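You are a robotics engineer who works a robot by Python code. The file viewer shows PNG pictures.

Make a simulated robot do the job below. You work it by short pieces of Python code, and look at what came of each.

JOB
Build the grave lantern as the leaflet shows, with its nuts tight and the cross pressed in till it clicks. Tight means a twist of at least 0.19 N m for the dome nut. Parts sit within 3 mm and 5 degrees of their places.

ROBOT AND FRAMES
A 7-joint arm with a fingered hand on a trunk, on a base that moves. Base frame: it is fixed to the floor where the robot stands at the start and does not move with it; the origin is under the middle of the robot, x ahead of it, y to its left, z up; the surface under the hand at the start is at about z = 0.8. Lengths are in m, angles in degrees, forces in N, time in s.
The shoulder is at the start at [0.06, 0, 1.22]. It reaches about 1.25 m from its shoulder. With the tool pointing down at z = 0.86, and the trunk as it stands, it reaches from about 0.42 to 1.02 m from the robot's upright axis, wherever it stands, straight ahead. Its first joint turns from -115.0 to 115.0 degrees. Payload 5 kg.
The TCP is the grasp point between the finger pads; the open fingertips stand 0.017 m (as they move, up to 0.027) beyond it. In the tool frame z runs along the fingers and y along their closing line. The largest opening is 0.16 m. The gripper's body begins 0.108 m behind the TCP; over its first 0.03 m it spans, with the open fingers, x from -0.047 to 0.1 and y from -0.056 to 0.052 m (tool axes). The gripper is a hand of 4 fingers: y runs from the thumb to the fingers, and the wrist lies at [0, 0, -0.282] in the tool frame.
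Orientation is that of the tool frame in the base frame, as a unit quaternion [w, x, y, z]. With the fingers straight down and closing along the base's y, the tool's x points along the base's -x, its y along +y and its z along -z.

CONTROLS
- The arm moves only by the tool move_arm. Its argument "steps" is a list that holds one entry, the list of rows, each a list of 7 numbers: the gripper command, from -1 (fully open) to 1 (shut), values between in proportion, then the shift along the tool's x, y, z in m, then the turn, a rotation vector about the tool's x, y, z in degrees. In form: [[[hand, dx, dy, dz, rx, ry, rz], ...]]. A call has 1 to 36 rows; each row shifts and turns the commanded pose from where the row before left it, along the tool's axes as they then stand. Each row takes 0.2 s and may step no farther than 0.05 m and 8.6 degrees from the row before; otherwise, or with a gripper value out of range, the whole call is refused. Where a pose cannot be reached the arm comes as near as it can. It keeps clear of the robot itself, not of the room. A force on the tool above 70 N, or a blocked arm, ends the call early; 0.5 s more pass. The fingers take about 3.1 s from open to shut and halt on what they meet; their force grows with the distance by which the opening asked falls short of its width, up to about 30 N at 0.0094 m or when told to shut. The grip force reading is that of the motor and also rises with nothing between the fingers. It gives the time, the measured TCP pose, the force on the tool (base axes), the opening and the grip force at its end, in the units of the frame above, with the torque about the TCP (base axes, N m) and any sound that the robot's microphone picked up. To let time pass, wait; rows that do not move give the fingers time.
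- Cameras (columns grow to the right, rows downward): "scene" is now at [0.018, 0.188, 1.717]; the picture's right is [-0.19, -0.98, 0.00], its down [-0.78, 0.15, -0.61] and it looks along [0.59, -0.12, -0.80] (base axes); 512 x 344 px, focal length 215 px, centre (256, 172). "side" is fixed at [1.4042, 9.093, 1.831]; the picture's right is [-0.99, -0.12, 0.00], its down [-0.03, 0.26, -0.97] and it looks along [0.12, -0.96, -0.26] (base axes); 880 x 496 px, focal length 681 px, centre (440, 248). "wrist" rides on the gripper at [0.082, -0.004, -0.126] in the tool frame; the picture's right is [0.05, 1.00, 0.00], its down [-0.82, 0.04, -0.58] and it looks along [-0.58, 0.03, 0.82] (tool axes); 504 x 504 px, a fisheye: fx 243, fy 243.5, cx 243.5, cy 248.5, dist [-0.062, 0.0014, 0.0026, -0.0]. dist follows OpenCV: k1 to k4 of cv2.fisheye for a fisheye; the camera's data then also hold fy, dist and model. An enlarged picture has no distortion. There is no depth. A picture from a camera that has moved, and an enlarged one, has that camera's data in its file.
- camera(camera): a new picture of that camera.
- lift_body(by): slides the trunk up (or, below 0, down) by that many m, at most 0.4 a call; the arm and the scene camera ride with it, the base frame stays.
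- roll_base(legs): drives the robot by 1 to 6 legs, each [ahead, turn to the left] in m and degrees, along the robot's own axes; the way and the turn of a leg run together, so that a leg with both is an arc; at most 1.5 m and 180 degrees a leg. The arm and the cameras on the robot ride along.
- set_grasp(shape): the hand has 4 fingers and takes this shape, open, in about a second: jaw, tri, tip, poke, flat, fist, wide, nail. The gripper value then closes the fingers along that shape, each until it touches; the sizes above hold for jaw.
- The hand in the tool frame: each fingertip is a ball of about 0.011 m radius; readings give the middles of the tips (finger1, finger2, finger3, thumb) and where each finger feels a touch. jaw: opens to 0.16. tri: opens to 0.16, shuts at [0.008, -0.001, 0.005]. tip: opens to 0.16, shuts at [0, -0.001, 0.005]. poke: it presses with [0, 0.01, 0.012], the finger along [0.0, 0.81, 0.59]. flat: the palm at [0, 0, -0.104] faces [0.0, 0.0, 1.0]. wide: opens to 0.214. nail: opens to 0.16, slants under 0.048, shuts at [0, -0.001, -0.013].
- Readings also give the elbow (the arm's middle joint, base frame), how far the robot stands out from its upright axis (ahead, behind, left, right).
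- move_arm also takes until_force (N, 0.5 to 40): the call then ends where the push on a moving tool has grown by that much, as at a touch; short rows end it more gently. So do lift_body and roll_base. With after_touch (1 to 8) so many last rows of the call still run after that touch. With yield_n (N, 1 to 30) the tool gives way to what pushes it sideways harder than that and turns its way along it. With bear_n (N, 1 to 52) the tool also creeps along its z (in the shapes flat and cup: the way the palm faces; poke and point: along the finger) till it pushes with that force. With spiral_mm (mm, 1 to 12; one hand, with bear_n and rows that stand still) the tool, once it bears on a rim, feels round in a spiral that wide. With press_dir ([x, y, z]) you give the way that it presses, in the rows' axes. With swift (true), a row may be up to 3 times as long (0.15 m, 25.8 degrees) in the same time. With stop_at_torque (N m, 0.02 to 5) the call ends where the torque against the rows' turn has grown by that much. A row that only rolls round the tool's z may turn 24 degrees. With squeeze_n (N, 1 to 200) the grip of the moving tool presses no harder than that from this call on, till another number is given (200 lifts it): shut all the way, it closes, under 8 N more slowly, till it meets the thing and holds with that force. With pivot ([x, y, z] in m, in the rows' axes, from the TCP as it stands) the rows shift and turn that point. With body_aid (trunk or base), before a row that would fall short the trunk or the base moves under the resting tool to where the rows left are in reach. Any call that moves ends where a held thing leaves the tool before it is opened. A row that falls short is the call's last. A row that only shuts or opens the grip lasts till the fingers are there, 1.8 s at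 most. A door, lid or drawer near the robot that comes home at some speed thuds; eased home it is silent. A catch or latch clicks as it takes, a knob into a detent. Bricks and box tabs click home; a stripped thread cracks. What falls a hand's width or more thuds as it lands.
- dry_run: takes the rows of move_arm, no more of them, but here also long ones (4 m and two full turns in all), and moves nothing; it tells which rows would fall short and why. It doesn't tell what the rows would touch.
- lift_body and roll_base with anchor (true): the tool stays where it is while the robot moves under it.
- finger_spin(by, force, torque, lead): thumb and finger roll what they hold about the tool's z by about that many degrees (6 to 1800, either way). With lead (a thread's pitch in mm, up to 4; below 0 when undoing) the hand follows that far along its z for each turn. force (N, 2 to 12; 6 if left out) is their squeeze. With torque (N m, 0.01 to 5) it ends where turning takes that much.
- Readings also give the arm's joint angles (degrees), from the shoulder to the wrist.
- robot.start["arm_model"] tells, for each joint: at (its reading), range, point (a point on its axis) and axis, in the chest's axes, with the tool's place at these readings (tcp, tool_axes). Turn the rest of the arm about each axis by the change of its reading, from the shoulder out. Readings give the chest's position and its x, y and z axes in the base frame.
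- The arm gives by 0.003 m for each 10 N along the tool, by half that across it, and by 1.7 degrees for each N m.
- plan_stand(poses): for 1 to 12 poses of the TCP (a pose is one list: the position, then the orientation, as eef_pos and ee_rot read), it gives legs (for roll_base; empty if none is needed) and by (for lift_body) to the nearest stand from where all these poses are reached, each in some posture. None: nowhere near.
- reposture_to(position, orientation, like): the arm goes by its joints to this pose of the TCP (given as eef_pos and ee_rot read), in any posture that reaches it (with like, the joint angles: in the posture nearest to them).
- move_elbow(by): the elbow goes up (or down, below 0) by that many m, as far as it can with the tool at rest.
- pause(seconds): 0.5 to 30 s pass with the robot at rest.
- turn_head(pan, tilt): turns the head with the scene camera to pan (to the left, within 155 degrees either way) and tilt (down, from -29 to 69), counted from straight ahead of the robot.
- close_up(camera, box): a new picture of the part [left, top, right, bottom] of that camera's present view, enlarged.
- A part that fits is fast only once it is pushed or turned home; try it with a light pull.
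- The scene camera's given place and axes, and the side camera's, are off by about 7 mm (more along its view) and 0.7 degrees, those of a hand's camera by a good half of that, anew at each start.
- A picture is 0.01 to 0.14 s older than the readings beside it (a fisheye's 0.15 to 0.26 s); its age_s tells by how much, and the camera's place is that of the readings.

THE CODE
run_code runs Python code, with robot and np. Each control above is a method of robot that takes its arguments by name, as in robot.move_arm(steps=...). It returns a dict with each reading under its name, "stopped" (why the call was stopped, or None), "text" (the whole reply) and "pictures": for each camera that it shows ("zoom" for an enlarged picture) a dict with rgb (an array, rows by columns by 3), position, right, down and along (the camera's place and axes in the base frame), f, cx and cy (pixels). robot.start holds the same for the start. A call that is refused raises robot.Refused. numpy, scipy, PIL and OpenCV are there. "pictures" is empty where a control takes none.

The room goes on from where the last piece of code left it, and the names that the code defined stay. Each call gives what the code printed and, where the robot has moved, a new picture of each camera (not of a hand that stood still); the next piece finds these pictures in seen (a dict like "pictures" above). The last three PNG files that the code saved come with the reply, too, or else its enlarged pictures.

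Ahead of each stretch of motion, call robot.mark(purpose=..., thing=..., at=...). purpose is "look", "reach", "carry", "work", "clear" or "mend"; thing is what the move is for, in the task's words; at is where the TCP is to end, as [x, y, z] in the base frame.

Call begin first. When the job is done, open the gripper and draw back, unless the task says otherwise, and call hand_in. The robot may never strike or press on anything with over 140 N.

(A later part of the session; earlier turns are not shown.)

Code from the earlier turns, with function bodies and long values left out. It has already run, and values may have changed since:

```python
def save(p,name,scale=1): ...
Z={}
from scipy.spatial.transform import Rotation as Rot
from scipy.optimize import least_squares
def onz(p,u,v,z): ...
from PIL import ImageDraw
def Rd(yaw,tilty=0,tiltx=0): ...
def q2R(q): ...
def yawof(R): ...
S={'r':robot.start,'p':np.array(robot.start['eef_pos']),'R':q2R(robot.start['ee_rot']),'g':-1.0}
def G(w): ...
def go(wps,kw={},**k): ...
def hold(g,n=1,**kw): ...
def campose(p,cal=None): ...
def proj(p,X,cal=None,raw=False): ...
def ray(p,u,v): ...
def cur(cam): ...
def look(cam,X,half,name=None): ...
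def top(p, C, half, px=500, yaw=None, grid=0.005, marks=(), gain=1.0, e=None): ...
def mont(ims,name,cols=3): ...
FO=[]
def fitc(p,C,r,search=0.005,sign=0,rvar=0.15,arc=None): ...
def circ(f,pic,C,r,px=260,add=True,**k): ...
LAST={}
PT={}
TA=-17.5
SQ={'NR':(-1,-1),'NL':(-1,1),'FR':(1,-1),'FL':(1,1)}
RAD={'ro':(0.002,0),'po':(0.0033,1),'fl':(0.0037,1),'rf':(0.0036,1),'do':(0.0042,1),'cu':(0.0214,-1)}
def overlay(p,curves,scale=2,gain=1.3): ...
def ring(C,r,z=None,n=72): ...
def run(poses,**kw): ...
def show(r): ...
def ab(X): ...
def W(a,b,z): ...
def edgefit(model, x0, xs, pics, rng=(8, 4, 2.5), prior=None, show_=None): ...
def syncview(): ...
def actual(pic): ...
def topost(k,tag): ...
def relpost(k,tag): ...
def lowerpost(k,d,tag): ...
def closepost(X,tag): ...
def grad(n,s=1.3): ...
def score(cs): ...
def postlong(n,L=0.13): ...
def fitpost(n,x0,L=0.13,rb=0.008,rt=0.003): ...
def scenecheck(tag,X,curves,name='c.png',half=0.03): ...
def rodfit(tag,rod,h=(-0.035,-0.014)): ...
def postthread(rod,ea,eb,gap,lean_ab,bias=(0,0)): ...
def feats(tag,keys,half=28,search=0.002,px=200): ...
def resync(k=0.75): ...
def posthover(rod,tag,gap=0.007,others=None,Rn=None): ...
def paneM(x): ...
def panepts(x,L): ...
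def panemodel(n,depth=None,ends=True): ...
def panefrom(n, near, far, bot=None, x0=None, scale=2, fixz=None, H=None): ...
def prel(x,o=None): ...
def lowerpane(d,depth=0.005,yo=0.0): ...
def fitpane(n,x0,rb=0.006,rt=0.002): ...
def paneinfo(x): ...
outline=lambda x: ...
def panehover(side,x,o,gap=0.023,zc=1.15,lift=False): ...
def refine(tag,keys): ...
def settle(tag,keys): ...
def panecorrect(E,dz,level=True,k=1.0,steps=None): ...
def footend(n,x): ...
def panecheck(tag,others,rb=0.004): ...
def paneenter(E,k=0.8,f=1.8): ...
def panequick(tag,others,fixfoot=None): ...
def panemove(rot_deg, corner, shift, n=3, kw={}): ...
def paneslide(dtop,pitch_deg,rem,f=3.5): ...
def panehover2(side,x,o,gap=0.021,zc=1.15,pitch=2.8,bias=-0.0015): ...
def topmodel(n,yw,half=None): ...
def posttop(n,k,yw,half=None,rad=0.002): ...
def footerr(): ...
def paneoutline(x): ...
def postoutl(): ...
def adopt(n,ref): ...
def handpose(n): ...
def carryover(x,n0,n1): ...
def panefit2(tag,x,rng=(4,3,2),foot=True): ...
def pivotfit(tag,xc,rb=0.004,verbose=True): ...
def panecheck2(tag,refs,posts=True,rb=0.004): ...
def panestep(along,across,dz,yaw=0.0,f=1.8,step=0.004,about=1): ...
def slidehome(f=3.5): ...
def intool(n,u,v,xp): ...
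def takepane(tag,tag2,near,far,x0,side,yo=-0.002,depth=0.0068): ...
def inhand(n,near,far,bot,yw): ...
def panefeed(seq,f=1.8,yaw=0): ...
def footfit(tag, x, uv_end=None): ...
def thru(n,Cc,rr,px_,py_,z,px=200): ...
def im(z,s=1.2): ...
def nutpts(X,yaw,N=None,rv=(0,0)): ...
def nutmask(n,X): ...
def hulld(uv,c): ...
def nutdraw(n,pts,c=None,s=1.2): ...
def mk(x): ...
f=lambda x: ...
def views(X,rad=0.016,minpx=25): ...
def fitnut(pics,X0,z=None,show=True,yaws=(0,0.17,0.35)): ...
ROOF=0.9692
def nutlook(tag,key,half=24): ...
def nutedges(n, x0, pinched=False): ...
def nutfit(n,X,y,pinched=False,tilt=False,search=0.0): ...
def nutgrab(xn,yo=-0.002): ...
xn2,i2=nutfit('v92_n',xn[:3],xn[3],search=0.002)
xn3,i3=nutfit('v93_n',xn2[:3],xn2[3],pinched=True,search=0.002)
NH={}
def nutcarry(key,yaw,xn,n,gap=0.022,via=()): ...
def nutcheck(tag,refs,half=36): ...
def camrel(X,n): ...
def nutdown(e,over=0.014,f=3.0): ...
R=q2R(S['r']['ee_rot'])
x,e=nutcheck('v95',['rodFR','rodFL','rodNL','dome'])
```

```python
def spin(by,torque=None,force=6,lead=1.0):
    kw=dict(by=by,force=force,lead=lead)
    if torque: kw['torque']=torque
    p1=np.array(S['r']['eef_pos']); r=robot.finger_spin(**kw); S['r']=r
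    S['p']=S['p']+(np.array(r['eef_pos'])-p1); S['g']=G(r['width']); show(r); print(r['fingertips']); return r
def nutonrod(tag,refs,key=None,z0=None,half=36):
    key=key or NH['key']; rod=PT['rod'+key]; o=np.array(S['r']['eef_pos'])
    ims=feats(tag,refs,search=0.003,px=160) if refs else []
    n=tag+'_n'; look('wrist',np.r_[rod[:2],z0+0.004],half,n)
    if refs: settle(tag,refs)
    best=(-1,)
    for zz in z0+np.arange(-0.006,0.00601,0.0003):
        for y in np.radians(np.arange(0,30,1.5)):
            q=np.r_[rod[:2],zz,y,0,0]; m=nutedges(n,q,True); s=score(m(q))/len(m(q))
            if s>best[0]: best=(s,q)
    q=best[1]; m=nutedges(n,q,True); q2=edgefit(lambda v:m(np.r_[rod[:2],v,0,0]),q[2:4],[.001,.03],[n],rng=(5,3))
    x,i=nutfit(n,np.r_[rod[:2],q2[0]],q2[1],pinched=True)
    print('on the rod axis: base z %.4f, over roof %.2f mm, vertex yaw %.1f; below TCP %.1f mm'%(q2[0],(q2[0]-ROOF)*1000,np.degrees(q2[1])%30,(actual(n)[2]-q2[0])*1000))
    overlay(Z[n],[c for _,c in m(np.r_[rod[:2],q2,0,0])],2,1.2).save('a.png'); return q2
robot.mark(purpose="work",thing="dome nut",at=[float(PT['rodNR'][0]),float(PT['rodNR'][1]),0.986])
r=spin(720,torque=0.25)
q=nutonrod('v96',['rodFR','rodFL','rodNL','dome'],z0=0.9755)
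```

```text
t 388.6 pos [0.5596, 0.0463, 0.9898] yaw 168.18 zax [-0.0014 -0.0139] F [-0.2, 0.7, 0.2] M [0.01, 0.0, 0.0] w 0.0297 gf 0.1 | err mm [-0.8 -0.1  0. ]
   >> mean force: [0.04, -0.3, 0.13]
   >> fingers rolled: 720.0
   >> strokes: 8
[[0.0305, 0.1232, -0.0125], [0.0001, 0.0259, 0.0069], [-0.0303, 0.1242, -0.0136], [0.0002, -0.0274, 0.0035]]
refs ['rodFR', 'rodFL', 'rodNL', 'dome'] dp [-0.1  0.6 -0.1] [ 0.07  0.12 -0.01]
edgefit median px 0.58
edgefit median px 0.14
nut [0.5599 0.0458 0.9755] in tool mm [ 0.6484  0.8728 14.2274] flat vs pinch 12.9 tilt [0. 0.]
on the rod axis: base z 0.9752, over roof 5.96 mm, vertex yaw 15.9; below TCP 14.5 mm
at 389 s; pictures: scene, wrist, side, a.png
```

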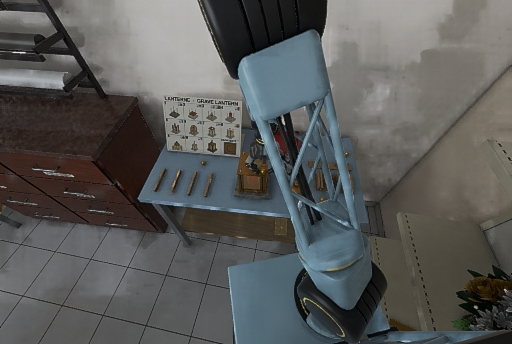

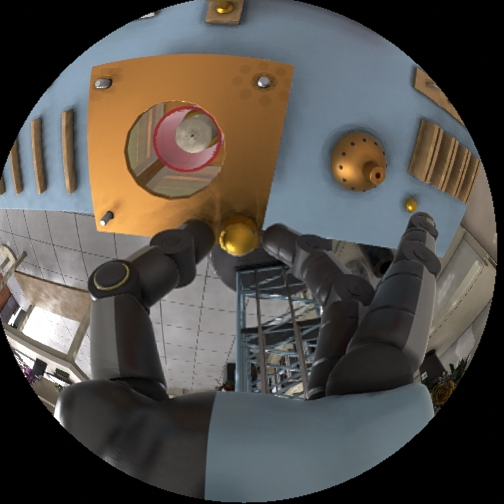

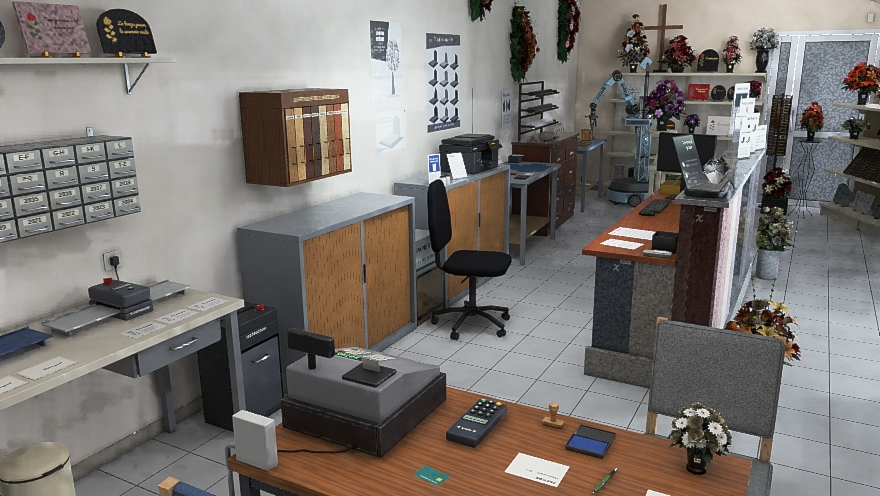

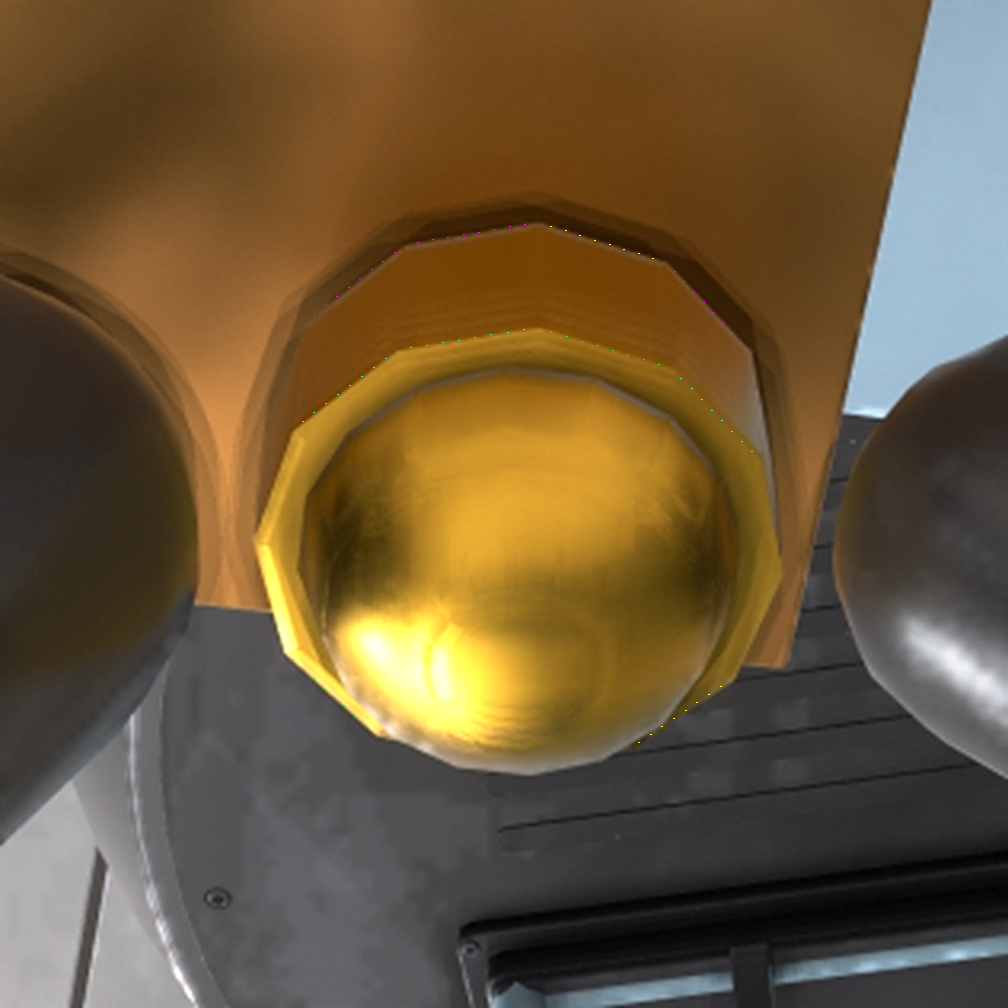

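```python
print(camrel(np.r_[PT['rodNR'][:2],q[0]],'v96_n')*1000, S['r']['text'].split('joint angles')[1][:160])
S['R']=q2R(S['r']['ee_rot'])
r=spin(1800,torque=0.26,lead=0.7); print(r['text'].split('head pan')[1])
q=nutonrod('v97',['rodFR','rodFL','rodNL','dome'],z0=0.9725); print(camrel(np.r_[PT['rodNR'][:2],q[0]],'v97_n')*1000)
z=robot.close_up(camera='side',box=[570,118,606,138])['pictures']['zoom']; save(z,'b.png',1.5)
```

```text
[-86.5989   0.2265 140.3632] : [-35.1, 28.5, -34.2, 127.3, 28.6, 31.9, 81.2]
elbow: [0.2972, 0.1339, 1.6384]
trunk travel left (down, up): [-0.575, 0.415]
robot x, y, heading: [-0.0034, 0.0
t 424.1 pos [0.5619, 0.0492, 0.9895] yaw -128.15 zax [ 0.0061 -0.0171] F [-0.1, 1.6, 2.0] M [-0.04, -0.11, 0.17] w 0.0264 gf 0.1 | err mm [-0.8 -0.1  0. ]
   >> mean force: [1.61, 1.8, 0.64]
   >> touch: [[0.0232, 0.0952, 0.009], -, -, -]
   >> fingers rolled: 293.0
   >> strokes: 5
   >> stopped: the twist at the wrist rose to the torque asked for
[[0.0296, 0.0958, 0.0044], [0.0001, 0.0242, 0.0057], [-0.0305, 0.0961, 0.0051], [-0.0004, -0.0254, 0.0039]]
, tilt: [-11.1, 52.7]
fingers rolled: 293.0
strokes: 5
stopped: the twist at the wrist rose to the torque asked for
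refs ['rodNL'] dp [ 0.8 -1.7 -0.3] [-0.67 -0.35  0.03]
edgefit median px 0.20
edgefit median px 0.23
nut [0.5589 0.0447 0.9759] in tool mm [-4.37   -1.6138 13.3238] flat vs pinch 2.3 tilt [0. 0.]
on the rod axis: base z 0.9778, over roof 8.63 mm, vertex yaw 4.1; below TCP 11.3 mm
[-89.0773  -4.7222 140.0682]
at 424 s; pictures: scene, wrist, side, a.png, b.png
```

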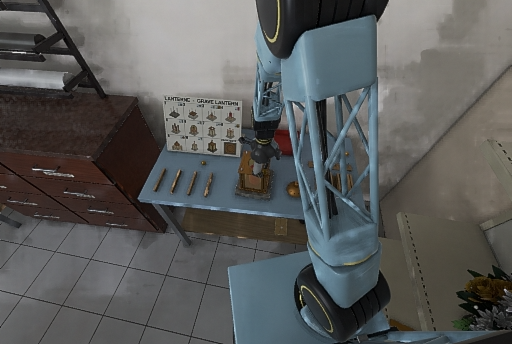

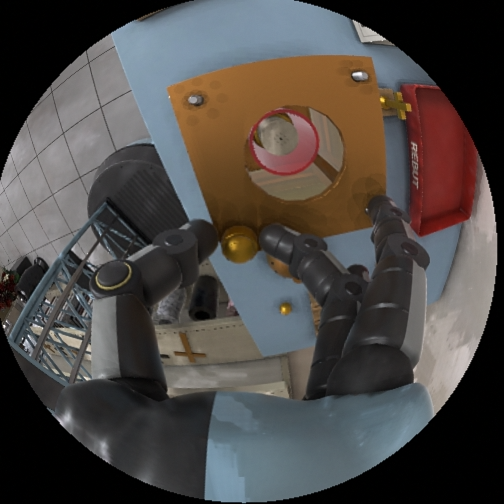

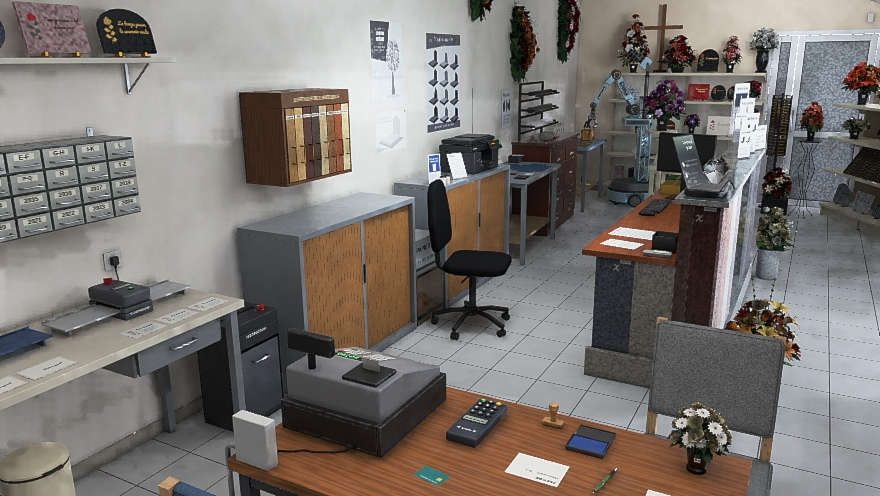

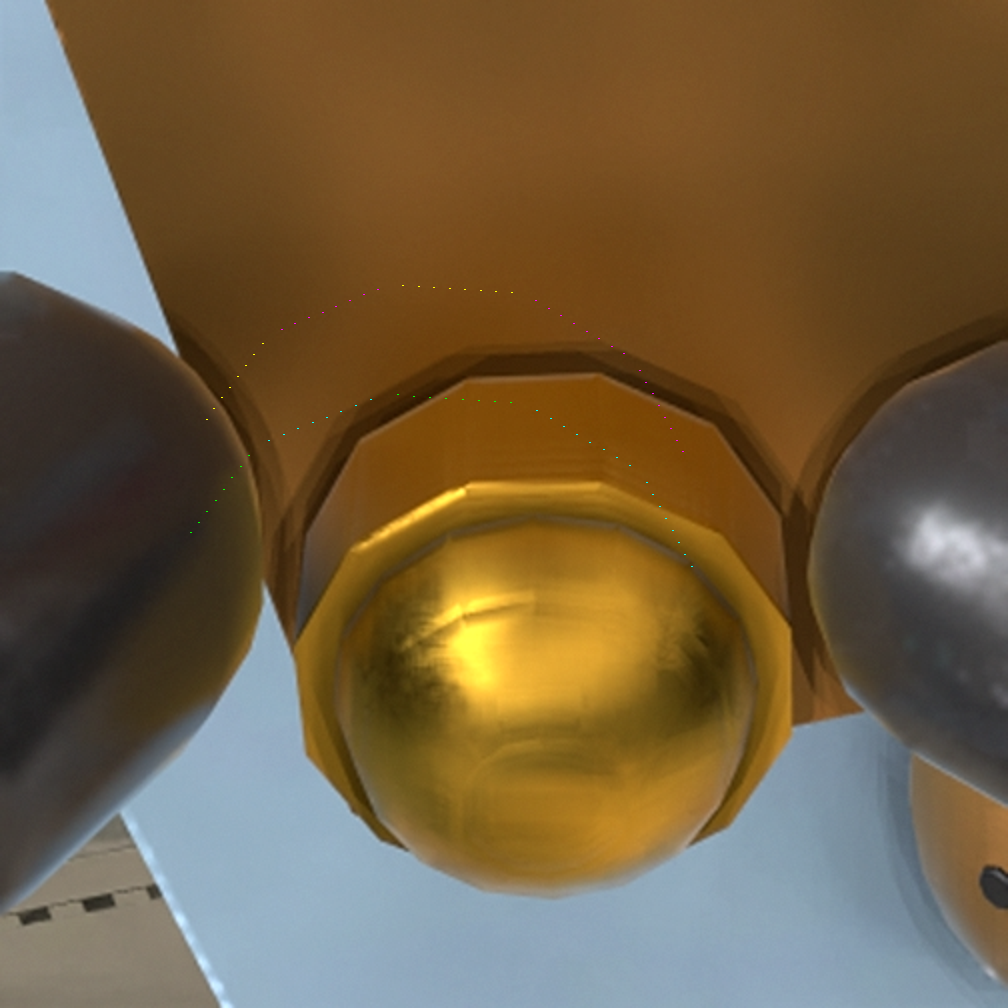

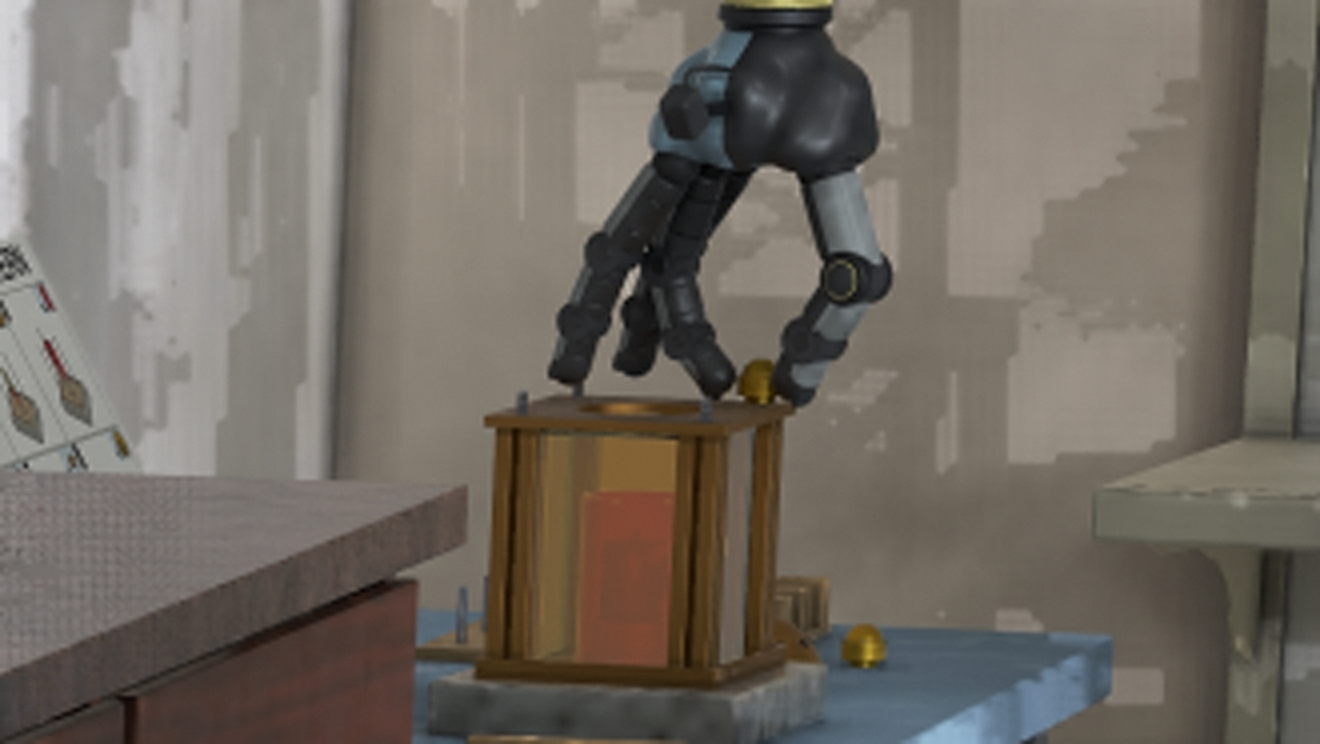

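```python
FO[:]=[o for o in FO if not o[1].startswith('v97_')]
for n,z in Z.items():
    if n.startswith('v97_'): z['dp']=np.zeros(3); z['dr']=np.zeros(3)
OLD={k:PT['rod'+k].copy() for k in SQ}
z=look('wrist',W(0,0,0.97),125,'v97_p'); overlay(z,[ring(PT['rod'+k],0.002) for k in SQ],2).save('a.png')
z=look('scene',W(0,0,0.88),30,'v97_s'); syncview(); overlay(z,[ring(PT['rod'+k],0.002) for k in SQ]+[ring(PT['dome'],0.0042)],2.4).save('b.png')
ims=[]
for k in('NL','FL'):
    look('wrist',PT['rod'+k],28,'v97_r'+k); ims.append(circ('n'+k,'v97_r'+k,PT['rod'+k],0.002,search=0.012,add=False,px=300)); print(k,ab(LAST['n'+k]))
mont(ims,'c.png')
```

```text
nNL      v97_rNL      [0.5952 0.1345 0.9816] r 1.99
NL [-0.0427  0.0451  0.9816]
nFL      v97_rFL      [0.6824 0.0999 0.9816] r 1.83
FL [0.0509 0.0382 0.9816]
at 424 s; pictures: a.png, b.png, c.png
```

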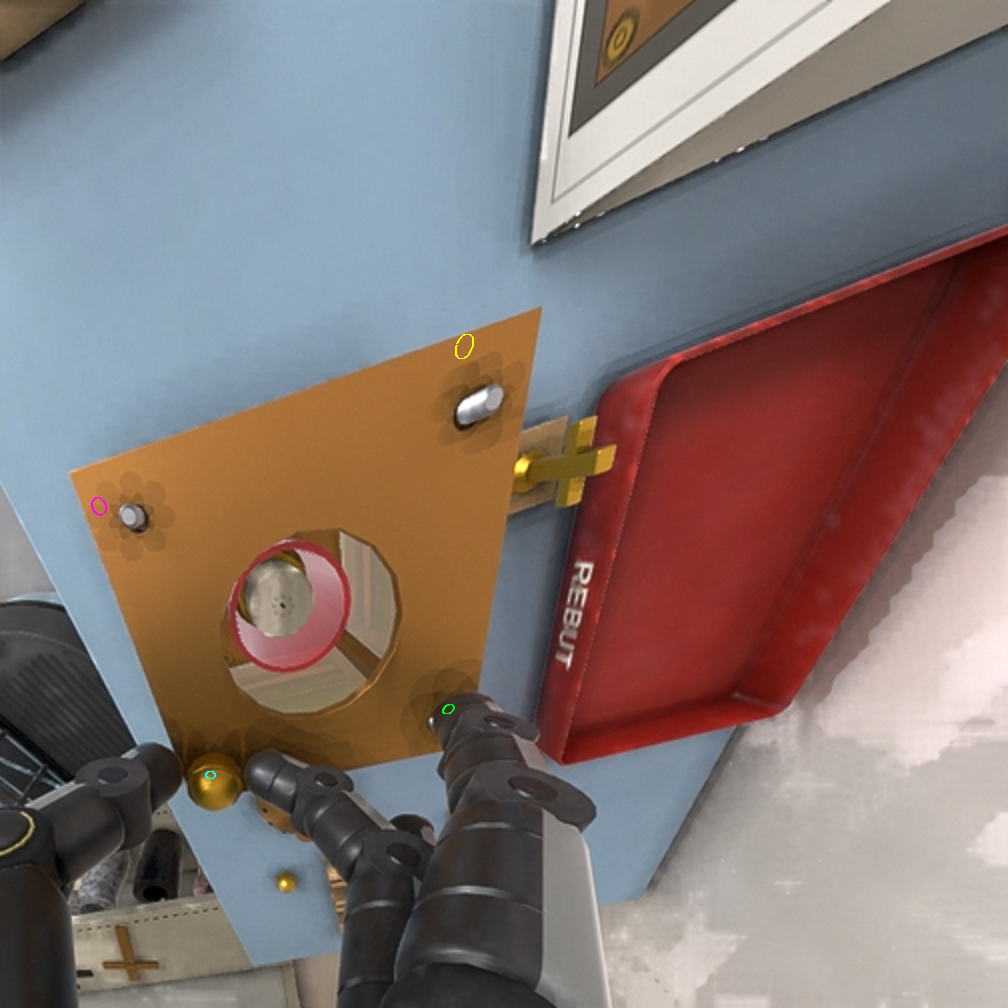

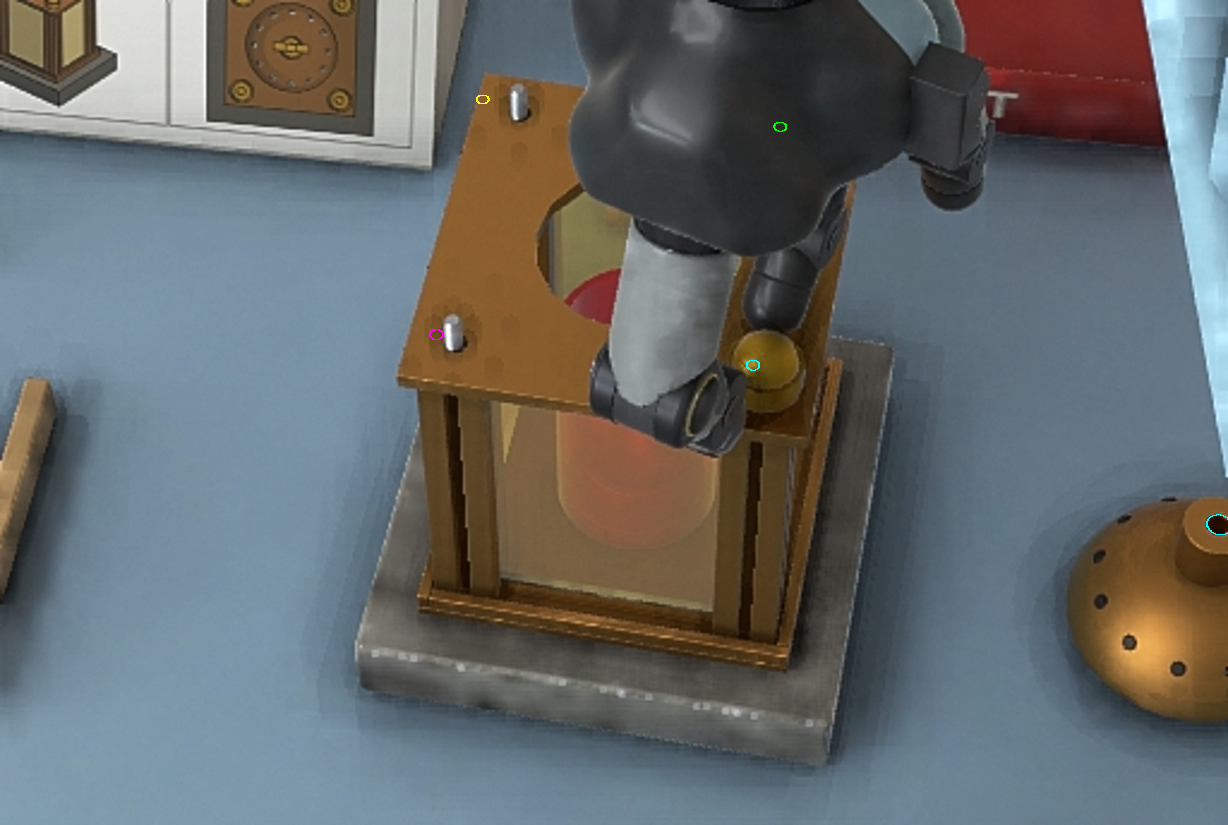

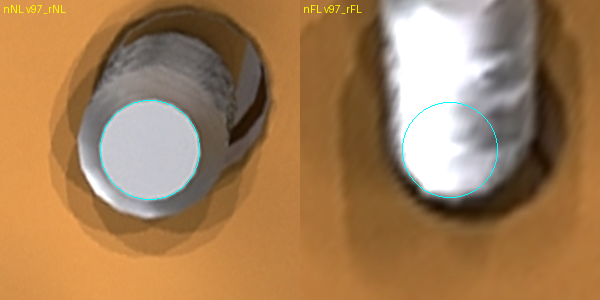

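```python
XFL=onz(Z['v97_p'],492/2,398/2,0.9816); look('wrist',XFL,28,'v97_rFL'); i1=circ('nFL','v97_rFL',XFL,0.002,search=0.002,add=False,px=300)
x,i2=nutfit('v97_n',np.array([0.5600,0.0400,0.9748]),0.0,search=0.005); print(ab(x[:3]),ab(LAST['nFL']),ab(LAST['nNL']))
def rigid(obs):
    ks=list(obs); f=lambda q:np.concatenate([(np.r_[q[:2],0]+Rot.from_euler('z',q[2],degrees=True).apply(np.r_[0.05*np.array(SQ[k]),0]))[:2]-obs[k][:2] for k in ks])
    o=least_squares(f,[0.62,0.08,TA],x_scale=[.001,.001,1]); print('centre',o.x[:2],ab(np.r_[o.x[:2],0]),'yaw %.2f'%o.x[2],'res',np.round(o.fun*1000,2)); return o.x
LQ=rigid({'NL':LAST['nNL'],'FL':LAST['nFL'],'NR':x[:3]})
def setrods(q):
    global LQ; LQ=np.array(q)
    for k in SQ: PT['rod'+k]=np.r_[q[:2],0.9816]+Rot.from_euler('z',q[2],degrees=True).apply(np.r_[0.05*np.array(SQ[k]),0])
setrods(LQ)
mont([i1.resize((800,800)),i2],'a.png')
overlay(Z['v97_s'],[ring(PT['rod'+k],0.002) for k in SQ],2.4).save('b.png')
print('nut in tool',q2R(S['r']['ee_rot']).inv().apply(x[:3]-S['r']['eef_pos'])*1000, camrel(x[:3],'v97_n')*1000,'FR rod in tool',q2R(S['r']['ee_rot']).inv().apply(PT['rodFR']-S['r']['eef_pos'])*1000)
```

```text
nFL      v97_rFL      [0.6891 0.0975 0.9816] r 2.00
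edgefit median px 0.13
nut [0.5587 0.0412 0.9755] in tool mm [-8.1476  2.2094 14.1193] flat vs pinch 4.9 tilt [0. 0.]
[-0.0495 -0.0549  0.9755] [0.058  0.038  0.9816] [-0.0427  0.0451  0.9816]
centre [0.6237 0.0694] [ 0.0041 -0.0084  0.    ] yaw -21.55 res [ 0.37 -0.21 -0.54  0.09  0.17  0.12]
nut in tool [-8.1476  2.2094 14.1193] [-95.0269   0.8005 142.3997] FR rod in tool [20.5626 98.188   9.2068]
at 424 s; pictures: a.png, b.png
```

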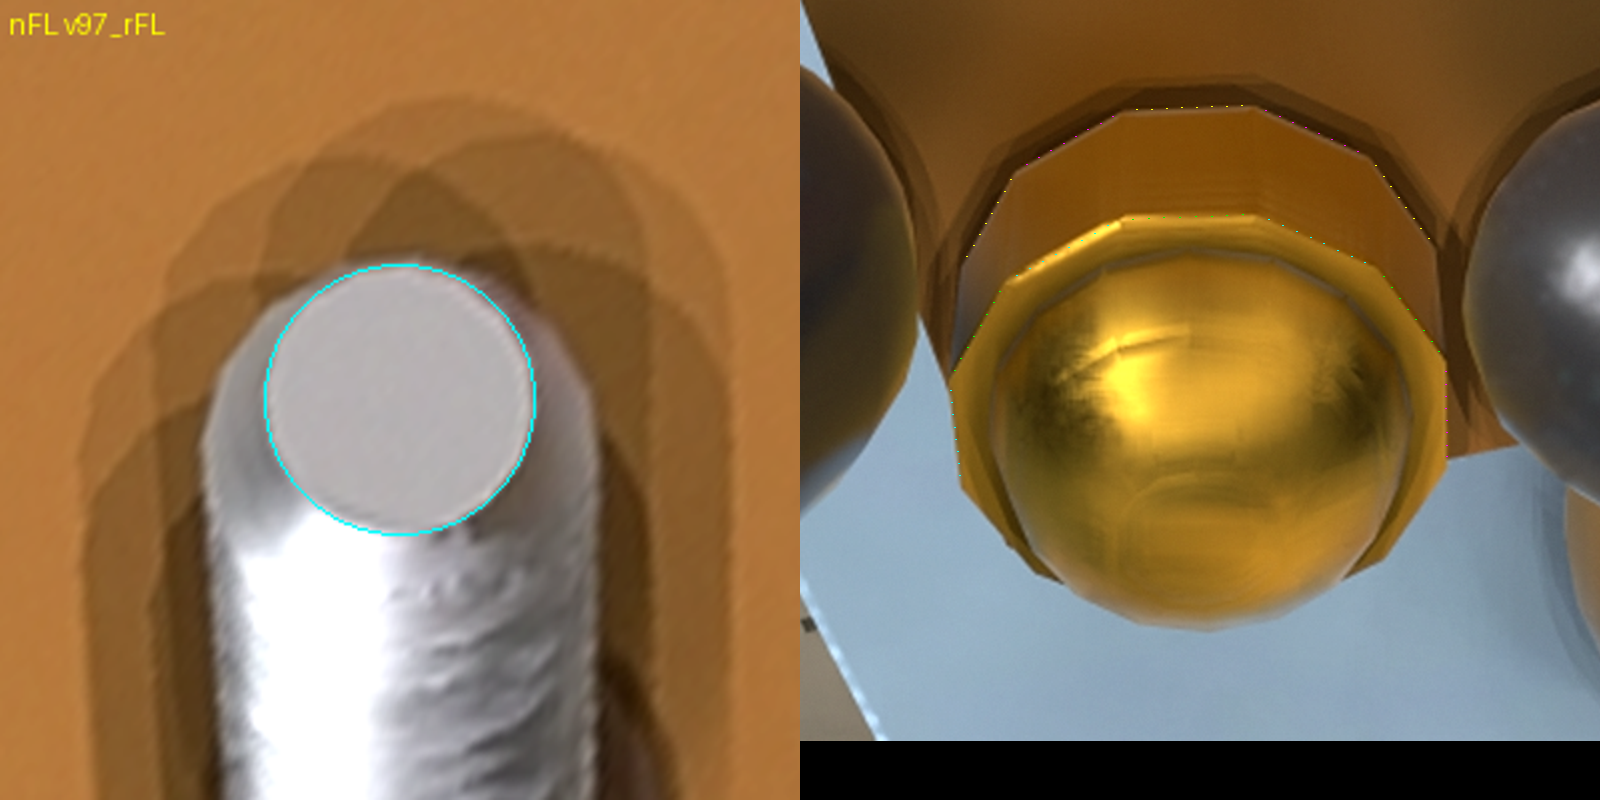

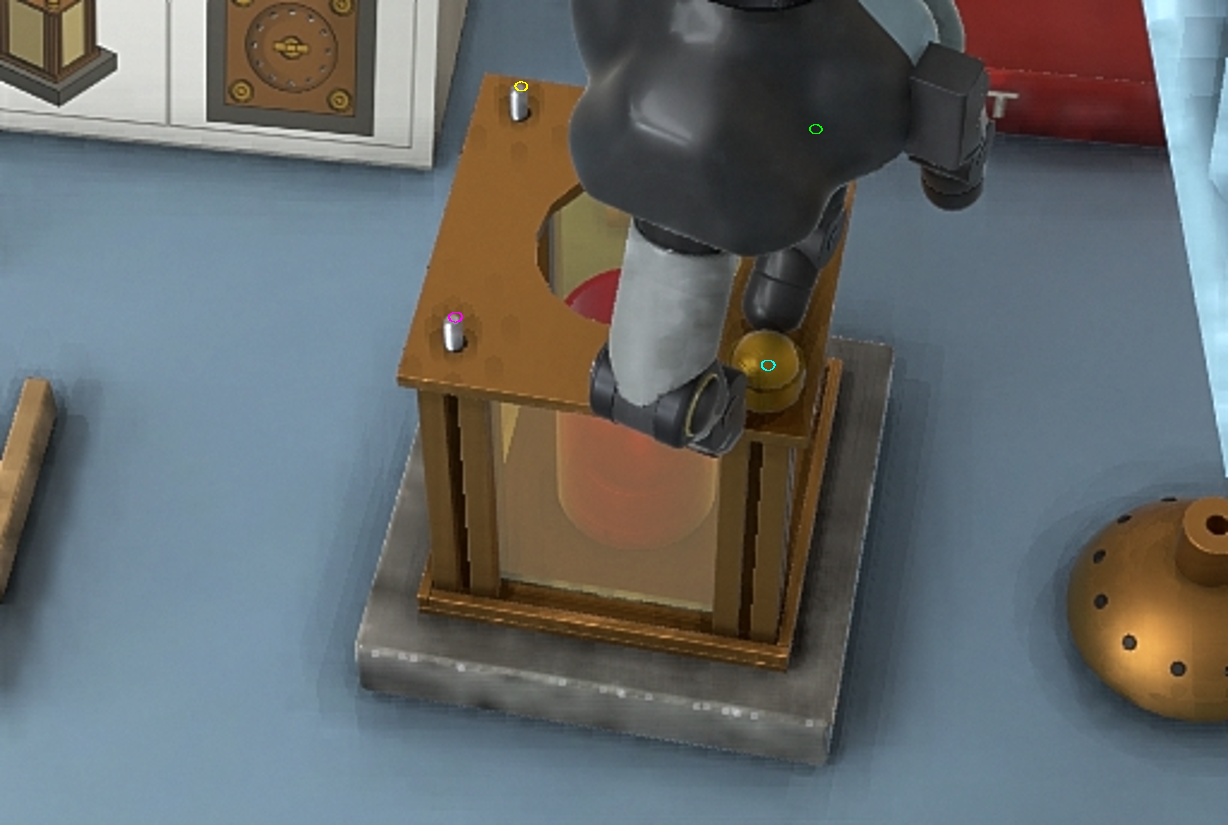

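```python
CT=np.array([-0.0882,-0.0007,0.1418])
def viewfix(tag,keys,search=0.003):
    # place of this wrist view from known rod tips; the stored points stay as they are
    obs=[];ims=[]
    for k in keys:
        rr,sg=RAD[k[:2]]; c=proj(cur('wrist'),PT[k])
        if np.hypot(c[0]-243.5,c[1]-248.5)>235: continue
        n=tag+'_'+k; look('wrist',PT[k],28,n); X,q=fitc(Z[n],PT[k],rr,search=search,sign=sg); ok=abs(q/rr-1)<0.07
        i=top(Z[n],X,rr*1.5+0.003,160,grid=0,marks=[(X,q)],gain=1.3); ImageDraw.Draw(i).text((3,3),k+(' ok' if ok else ' NO'),fill=(255,255,0)); ims.append(i)
        if ok: obs.append((k,)+ray(Z[n],*proj(Z[n],X)))
    def f(v):
        e=[np.cross(PT[k]-o-v[:3],Rot.from_rotvec(v[3:]).apply(d))/(0.00012 if k.startswith('rod') else 0.001) for k,o,d in obs]
        return np.concatenate(e+[v[:3]/0.001,v[3:]/np.radians(0.15)])
    o=least_squares(f,np.zeros(6),x_scale=0.001,loss='soft_l1',f_scale=3); v=o.x
    print('view from',[k[0] for k in obs],'dp',np.round(v[:3]*1000,1),'dr',np.round(np.degrees(v[3:]),2),'worst %.1f'%np.abs(o.fun).max())
    if ims: mont(ims,'b.png',5)
    return v
def setview(n,v): Z[n]['dp'],Z[n]['dr']=v[:3].copy(),v[3:].copy()
def nutonrod(tag,refs,z0,key=None,half=36,pinched=True):
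    key=key or NH['key']; rod=PT['rod'+key]; v=viewfix(tag,refs)
    n=tag+'_n'; look('wrist',np.r_[rod[:2],z0+0.004],half,n); setview(n,v); best=(-1,)
    for zz in z0+np.arange(-0.005,0.00501,0.0003):
        for y in np.radians(np.arange(0,30,1.5)):
            q=np.r_[rod[:2],zz,y,0,0]; m=nutedges(n,q,True); s=score(m(q))/len(m(q))
            if s>best[0]: best=(s,q)
    q=best[1]; m=nutedges(n,q,True); q2=edgefit(lambda w:m(np.r_[rod[:2],w,0,0]),q[2:4],[.001,.03],[n],rng=(5,3))
    x,i=nutfit(n,np.r_[rod[:2],q2[0]],q2[1],pinched=pinched,search=0.0015); cr=camrel(x[:3],n)
    print('nut base over roof mm: on axis %.2f, free %.2f (off axis'%((q2[0]-ROOF)*1000,(x[2]-ROOF)*1000),np.round((x[:2]-rod[:2])*1000,1),') vertex yaw %.1f'%(np.degrees(x[3])%30),'| from pinch centre',np.round((cr-CT)*1000,1))
    overlay(Z[n],[c for _,c in nutedges(n,x,pinched)(x)],2,1.2).save('a.png'); return x,cr-CT
S['p']=np.array(S['r']['eef_pos']); S['R']=q2R(S['r']['ee_rot'])
robot.mark(purpose="mend",thing="dome nut",at=[float(x[0]),float(x[1]),0.990])
r=hold(G(0.036),1); print(r['fingertips'])
if r['fingertips'][0][2]<-0.008:
    e=S['R'].apply(camrel(x[:3],'v97_n')-CT); t=S['p']+e; y0=yawof(S['R']); y1=LQ[2]-228
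    ps=[(S['p']+e*0.5+[0,0,0.001],S['R'],S['g']),(t+[0,0,0.001],Rd(y0),S['g'])]+[(t+[0,0,0.001*(1-s)],Rd(y0+(y1-y0)*s),S['g']) for s in (np.cumsum([3,6]+[8.4]*13+[4.5])/122.7)]
    r=run(ps); print(r['text'].split('joint angles')[1][:140])
    x,e=nutonrod('v98',['rodFR','rodFL','rodNL','dome'],0.975,pinched=False)
```

```text
t 425.1 pos [0.5615, 0.0477, 0.9909] yaw -128.40 zax [ 0.0034 -0.0162] F [0.3, 0.3, 0.8] M [-0.01, 0.02, -0.03] w 0.0357 gf 0.1 | err mm [-0.4 -1.5  1.4]
   >> mean force: [0.3, 0.6, 0.35]
[[0.0302, 0.1205, -0.0126], [0.0002, 0.0277, 0.0057], [-0.0302, 0.1248, -0.0154], [0.0, -0.0295, 0.0042]]
t 429.1 pos [0.5585, 0.0421, 0.9892] yaw 110.11 zax [-0.0005  0.0028] F [0.6, 0.4, -0.6] M [-0.05, 0.01, 0.0] w 0.0358 gf 0.1 | err mm [-0.4 -0.8  0.2]
: [-41.9, 31.6, -44.0, 127.5, 39.6, 35.3, 128.3]
elbow: [0.2964, 0.1676, 1.6286]
joints allow a turn about the tool's z of: [70.0, -360.0]
t
view from ['rodFR', 'rodNL', 'dome'] dp [ 0.2 -0.2 -0.3] dr [-0.04 -0.02  0.05] worst 0.5
edgefit median px 0.38
edgefit median px 0.06
nut [0.5588 0.0414 0.9745] in tool mm [ 0.48    0.138  14.4374] flat vs pinch 6.6 tilt [0. 0.]
nut base over roof mm: on axis 5.49, free 5.31 (off axis [-0.1  0.1] ) vertex yaw 11.7 | from pinch centre [ 0.4  1.  -1. ]
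at 429 s; pictures: scene, wrist, side, b.png, a.png
```

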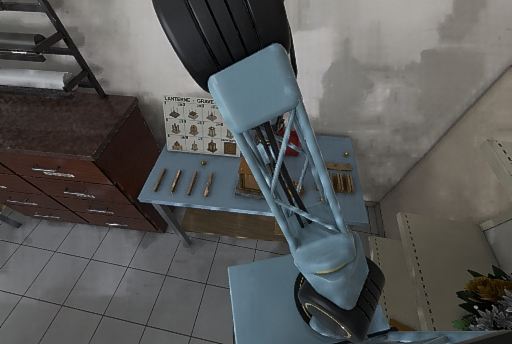

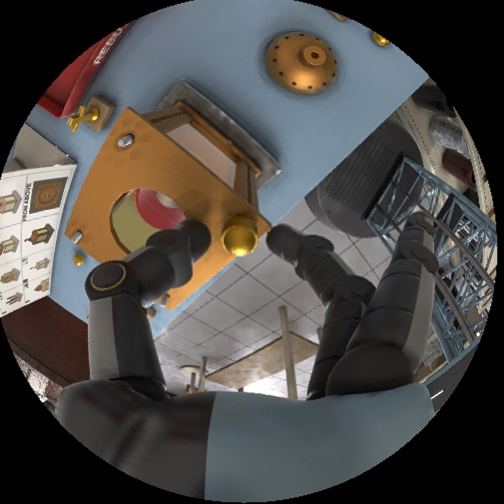

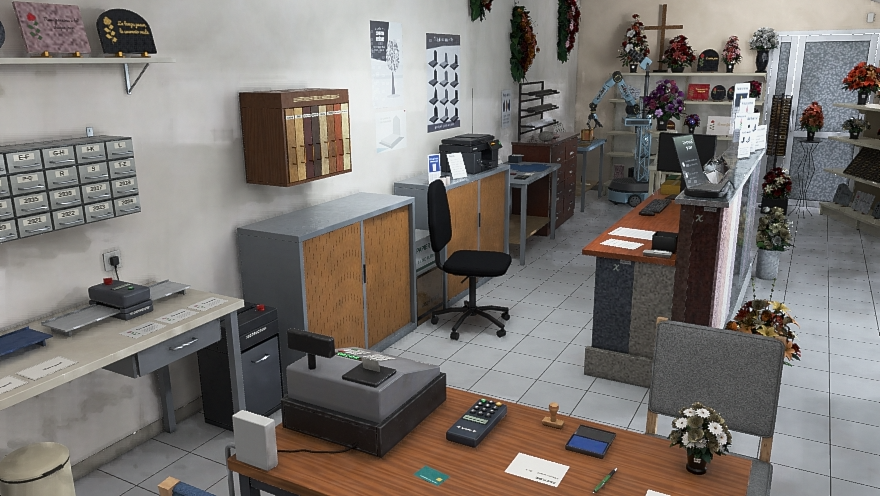

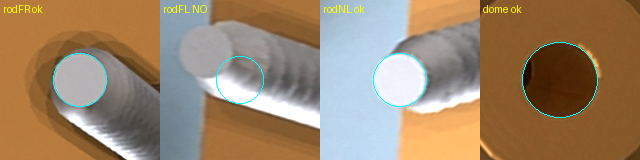

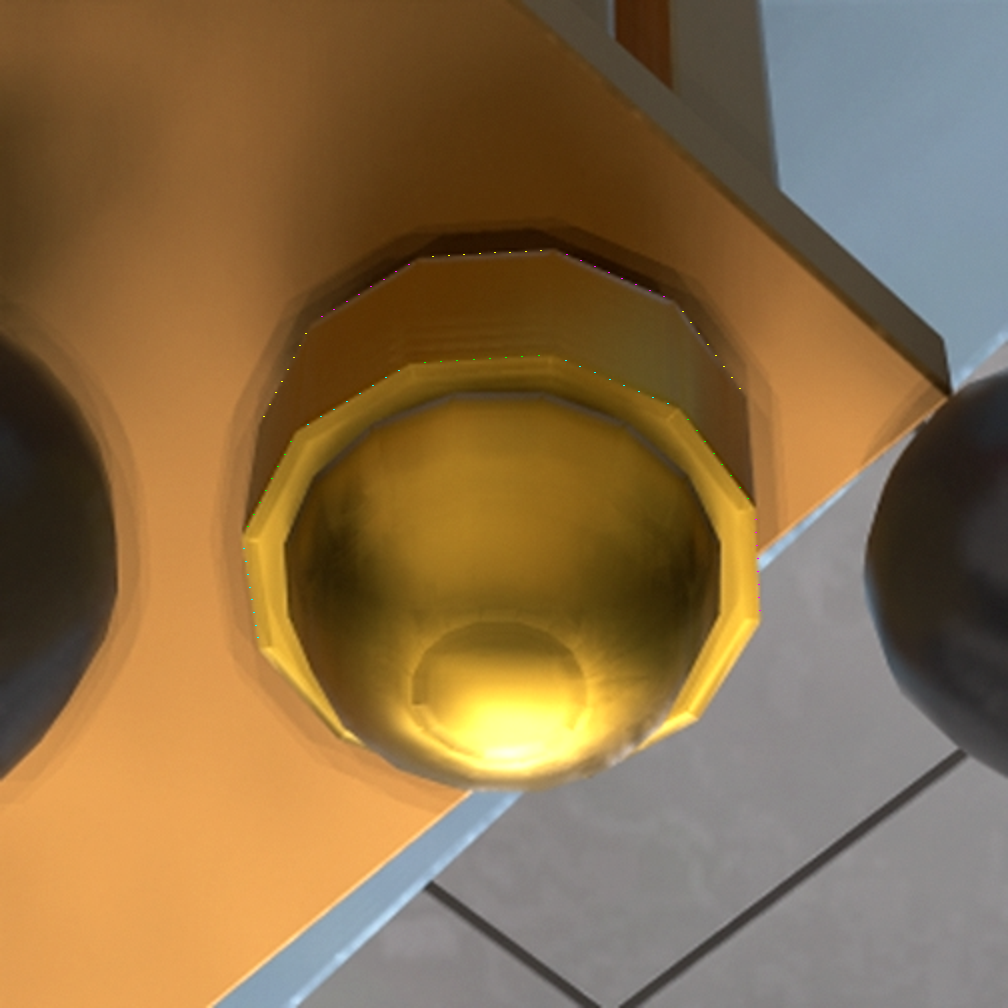

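```python
robot.mark(purpose="work",thing="dome nut",at=[float(x[0]),float(x[1]),0.988])
r=spin(1260,torque=0.26,lead=0.4)
x,e=nutonrod('v99',['rodFR','rodFL','rodNL','dome'],0.9725)
z=robot.close_up(camera='side',box=[570,118,606,138])['pictures']['zoom']; save(z,'c.png',1.5)
```

```text
t 465.3 pos [0.5599, 0.0442, 0.9924] yaw -133.48 zax [ 0.0131 -0.0052] F [0.8, -0.2, 1.1] M [-0.04, -0.08, 0.06] w 0.029 gf 0.0 | err mm [-0.4 -0.8  0.2]
   >> mean force: [1.42, 0.83, 1.73]
   >> touch: [[0.025, 0.097, 0.0118], -, -, -]
   >> fingers rolled: 237.0
   >> strokes: 4
   >> stopped: the twist at the wrist rose to the torque asked for
[[0.0303, 0.0973, 0.0025], [0.0, 0.0237, 0.0056], [-0.0296, 0.0962, 0.0038], [-0.0003, -0.0241, 0.0034]]
view from [] dp [0. 0. 0.] dr [0. 0. 0.] worst 0.0
edgefit median px 0.67
edgefit median px 0.24
nut [0.5582 0.0376 0.9733] in tool mm [-6.0988  3.0456 19.1005] flat vs pinch -11.1 tilt [0. 0.]
nut base over roof mm: on axis 7.91, free 4.11 (off axis [-0.7 -3.7] ) vertex yaw 20.5 | from pinch centre [-5.8  2.2  3.4]
at 465 s; pictures: scene, wrist, side, b.png, a.png, c.png
```

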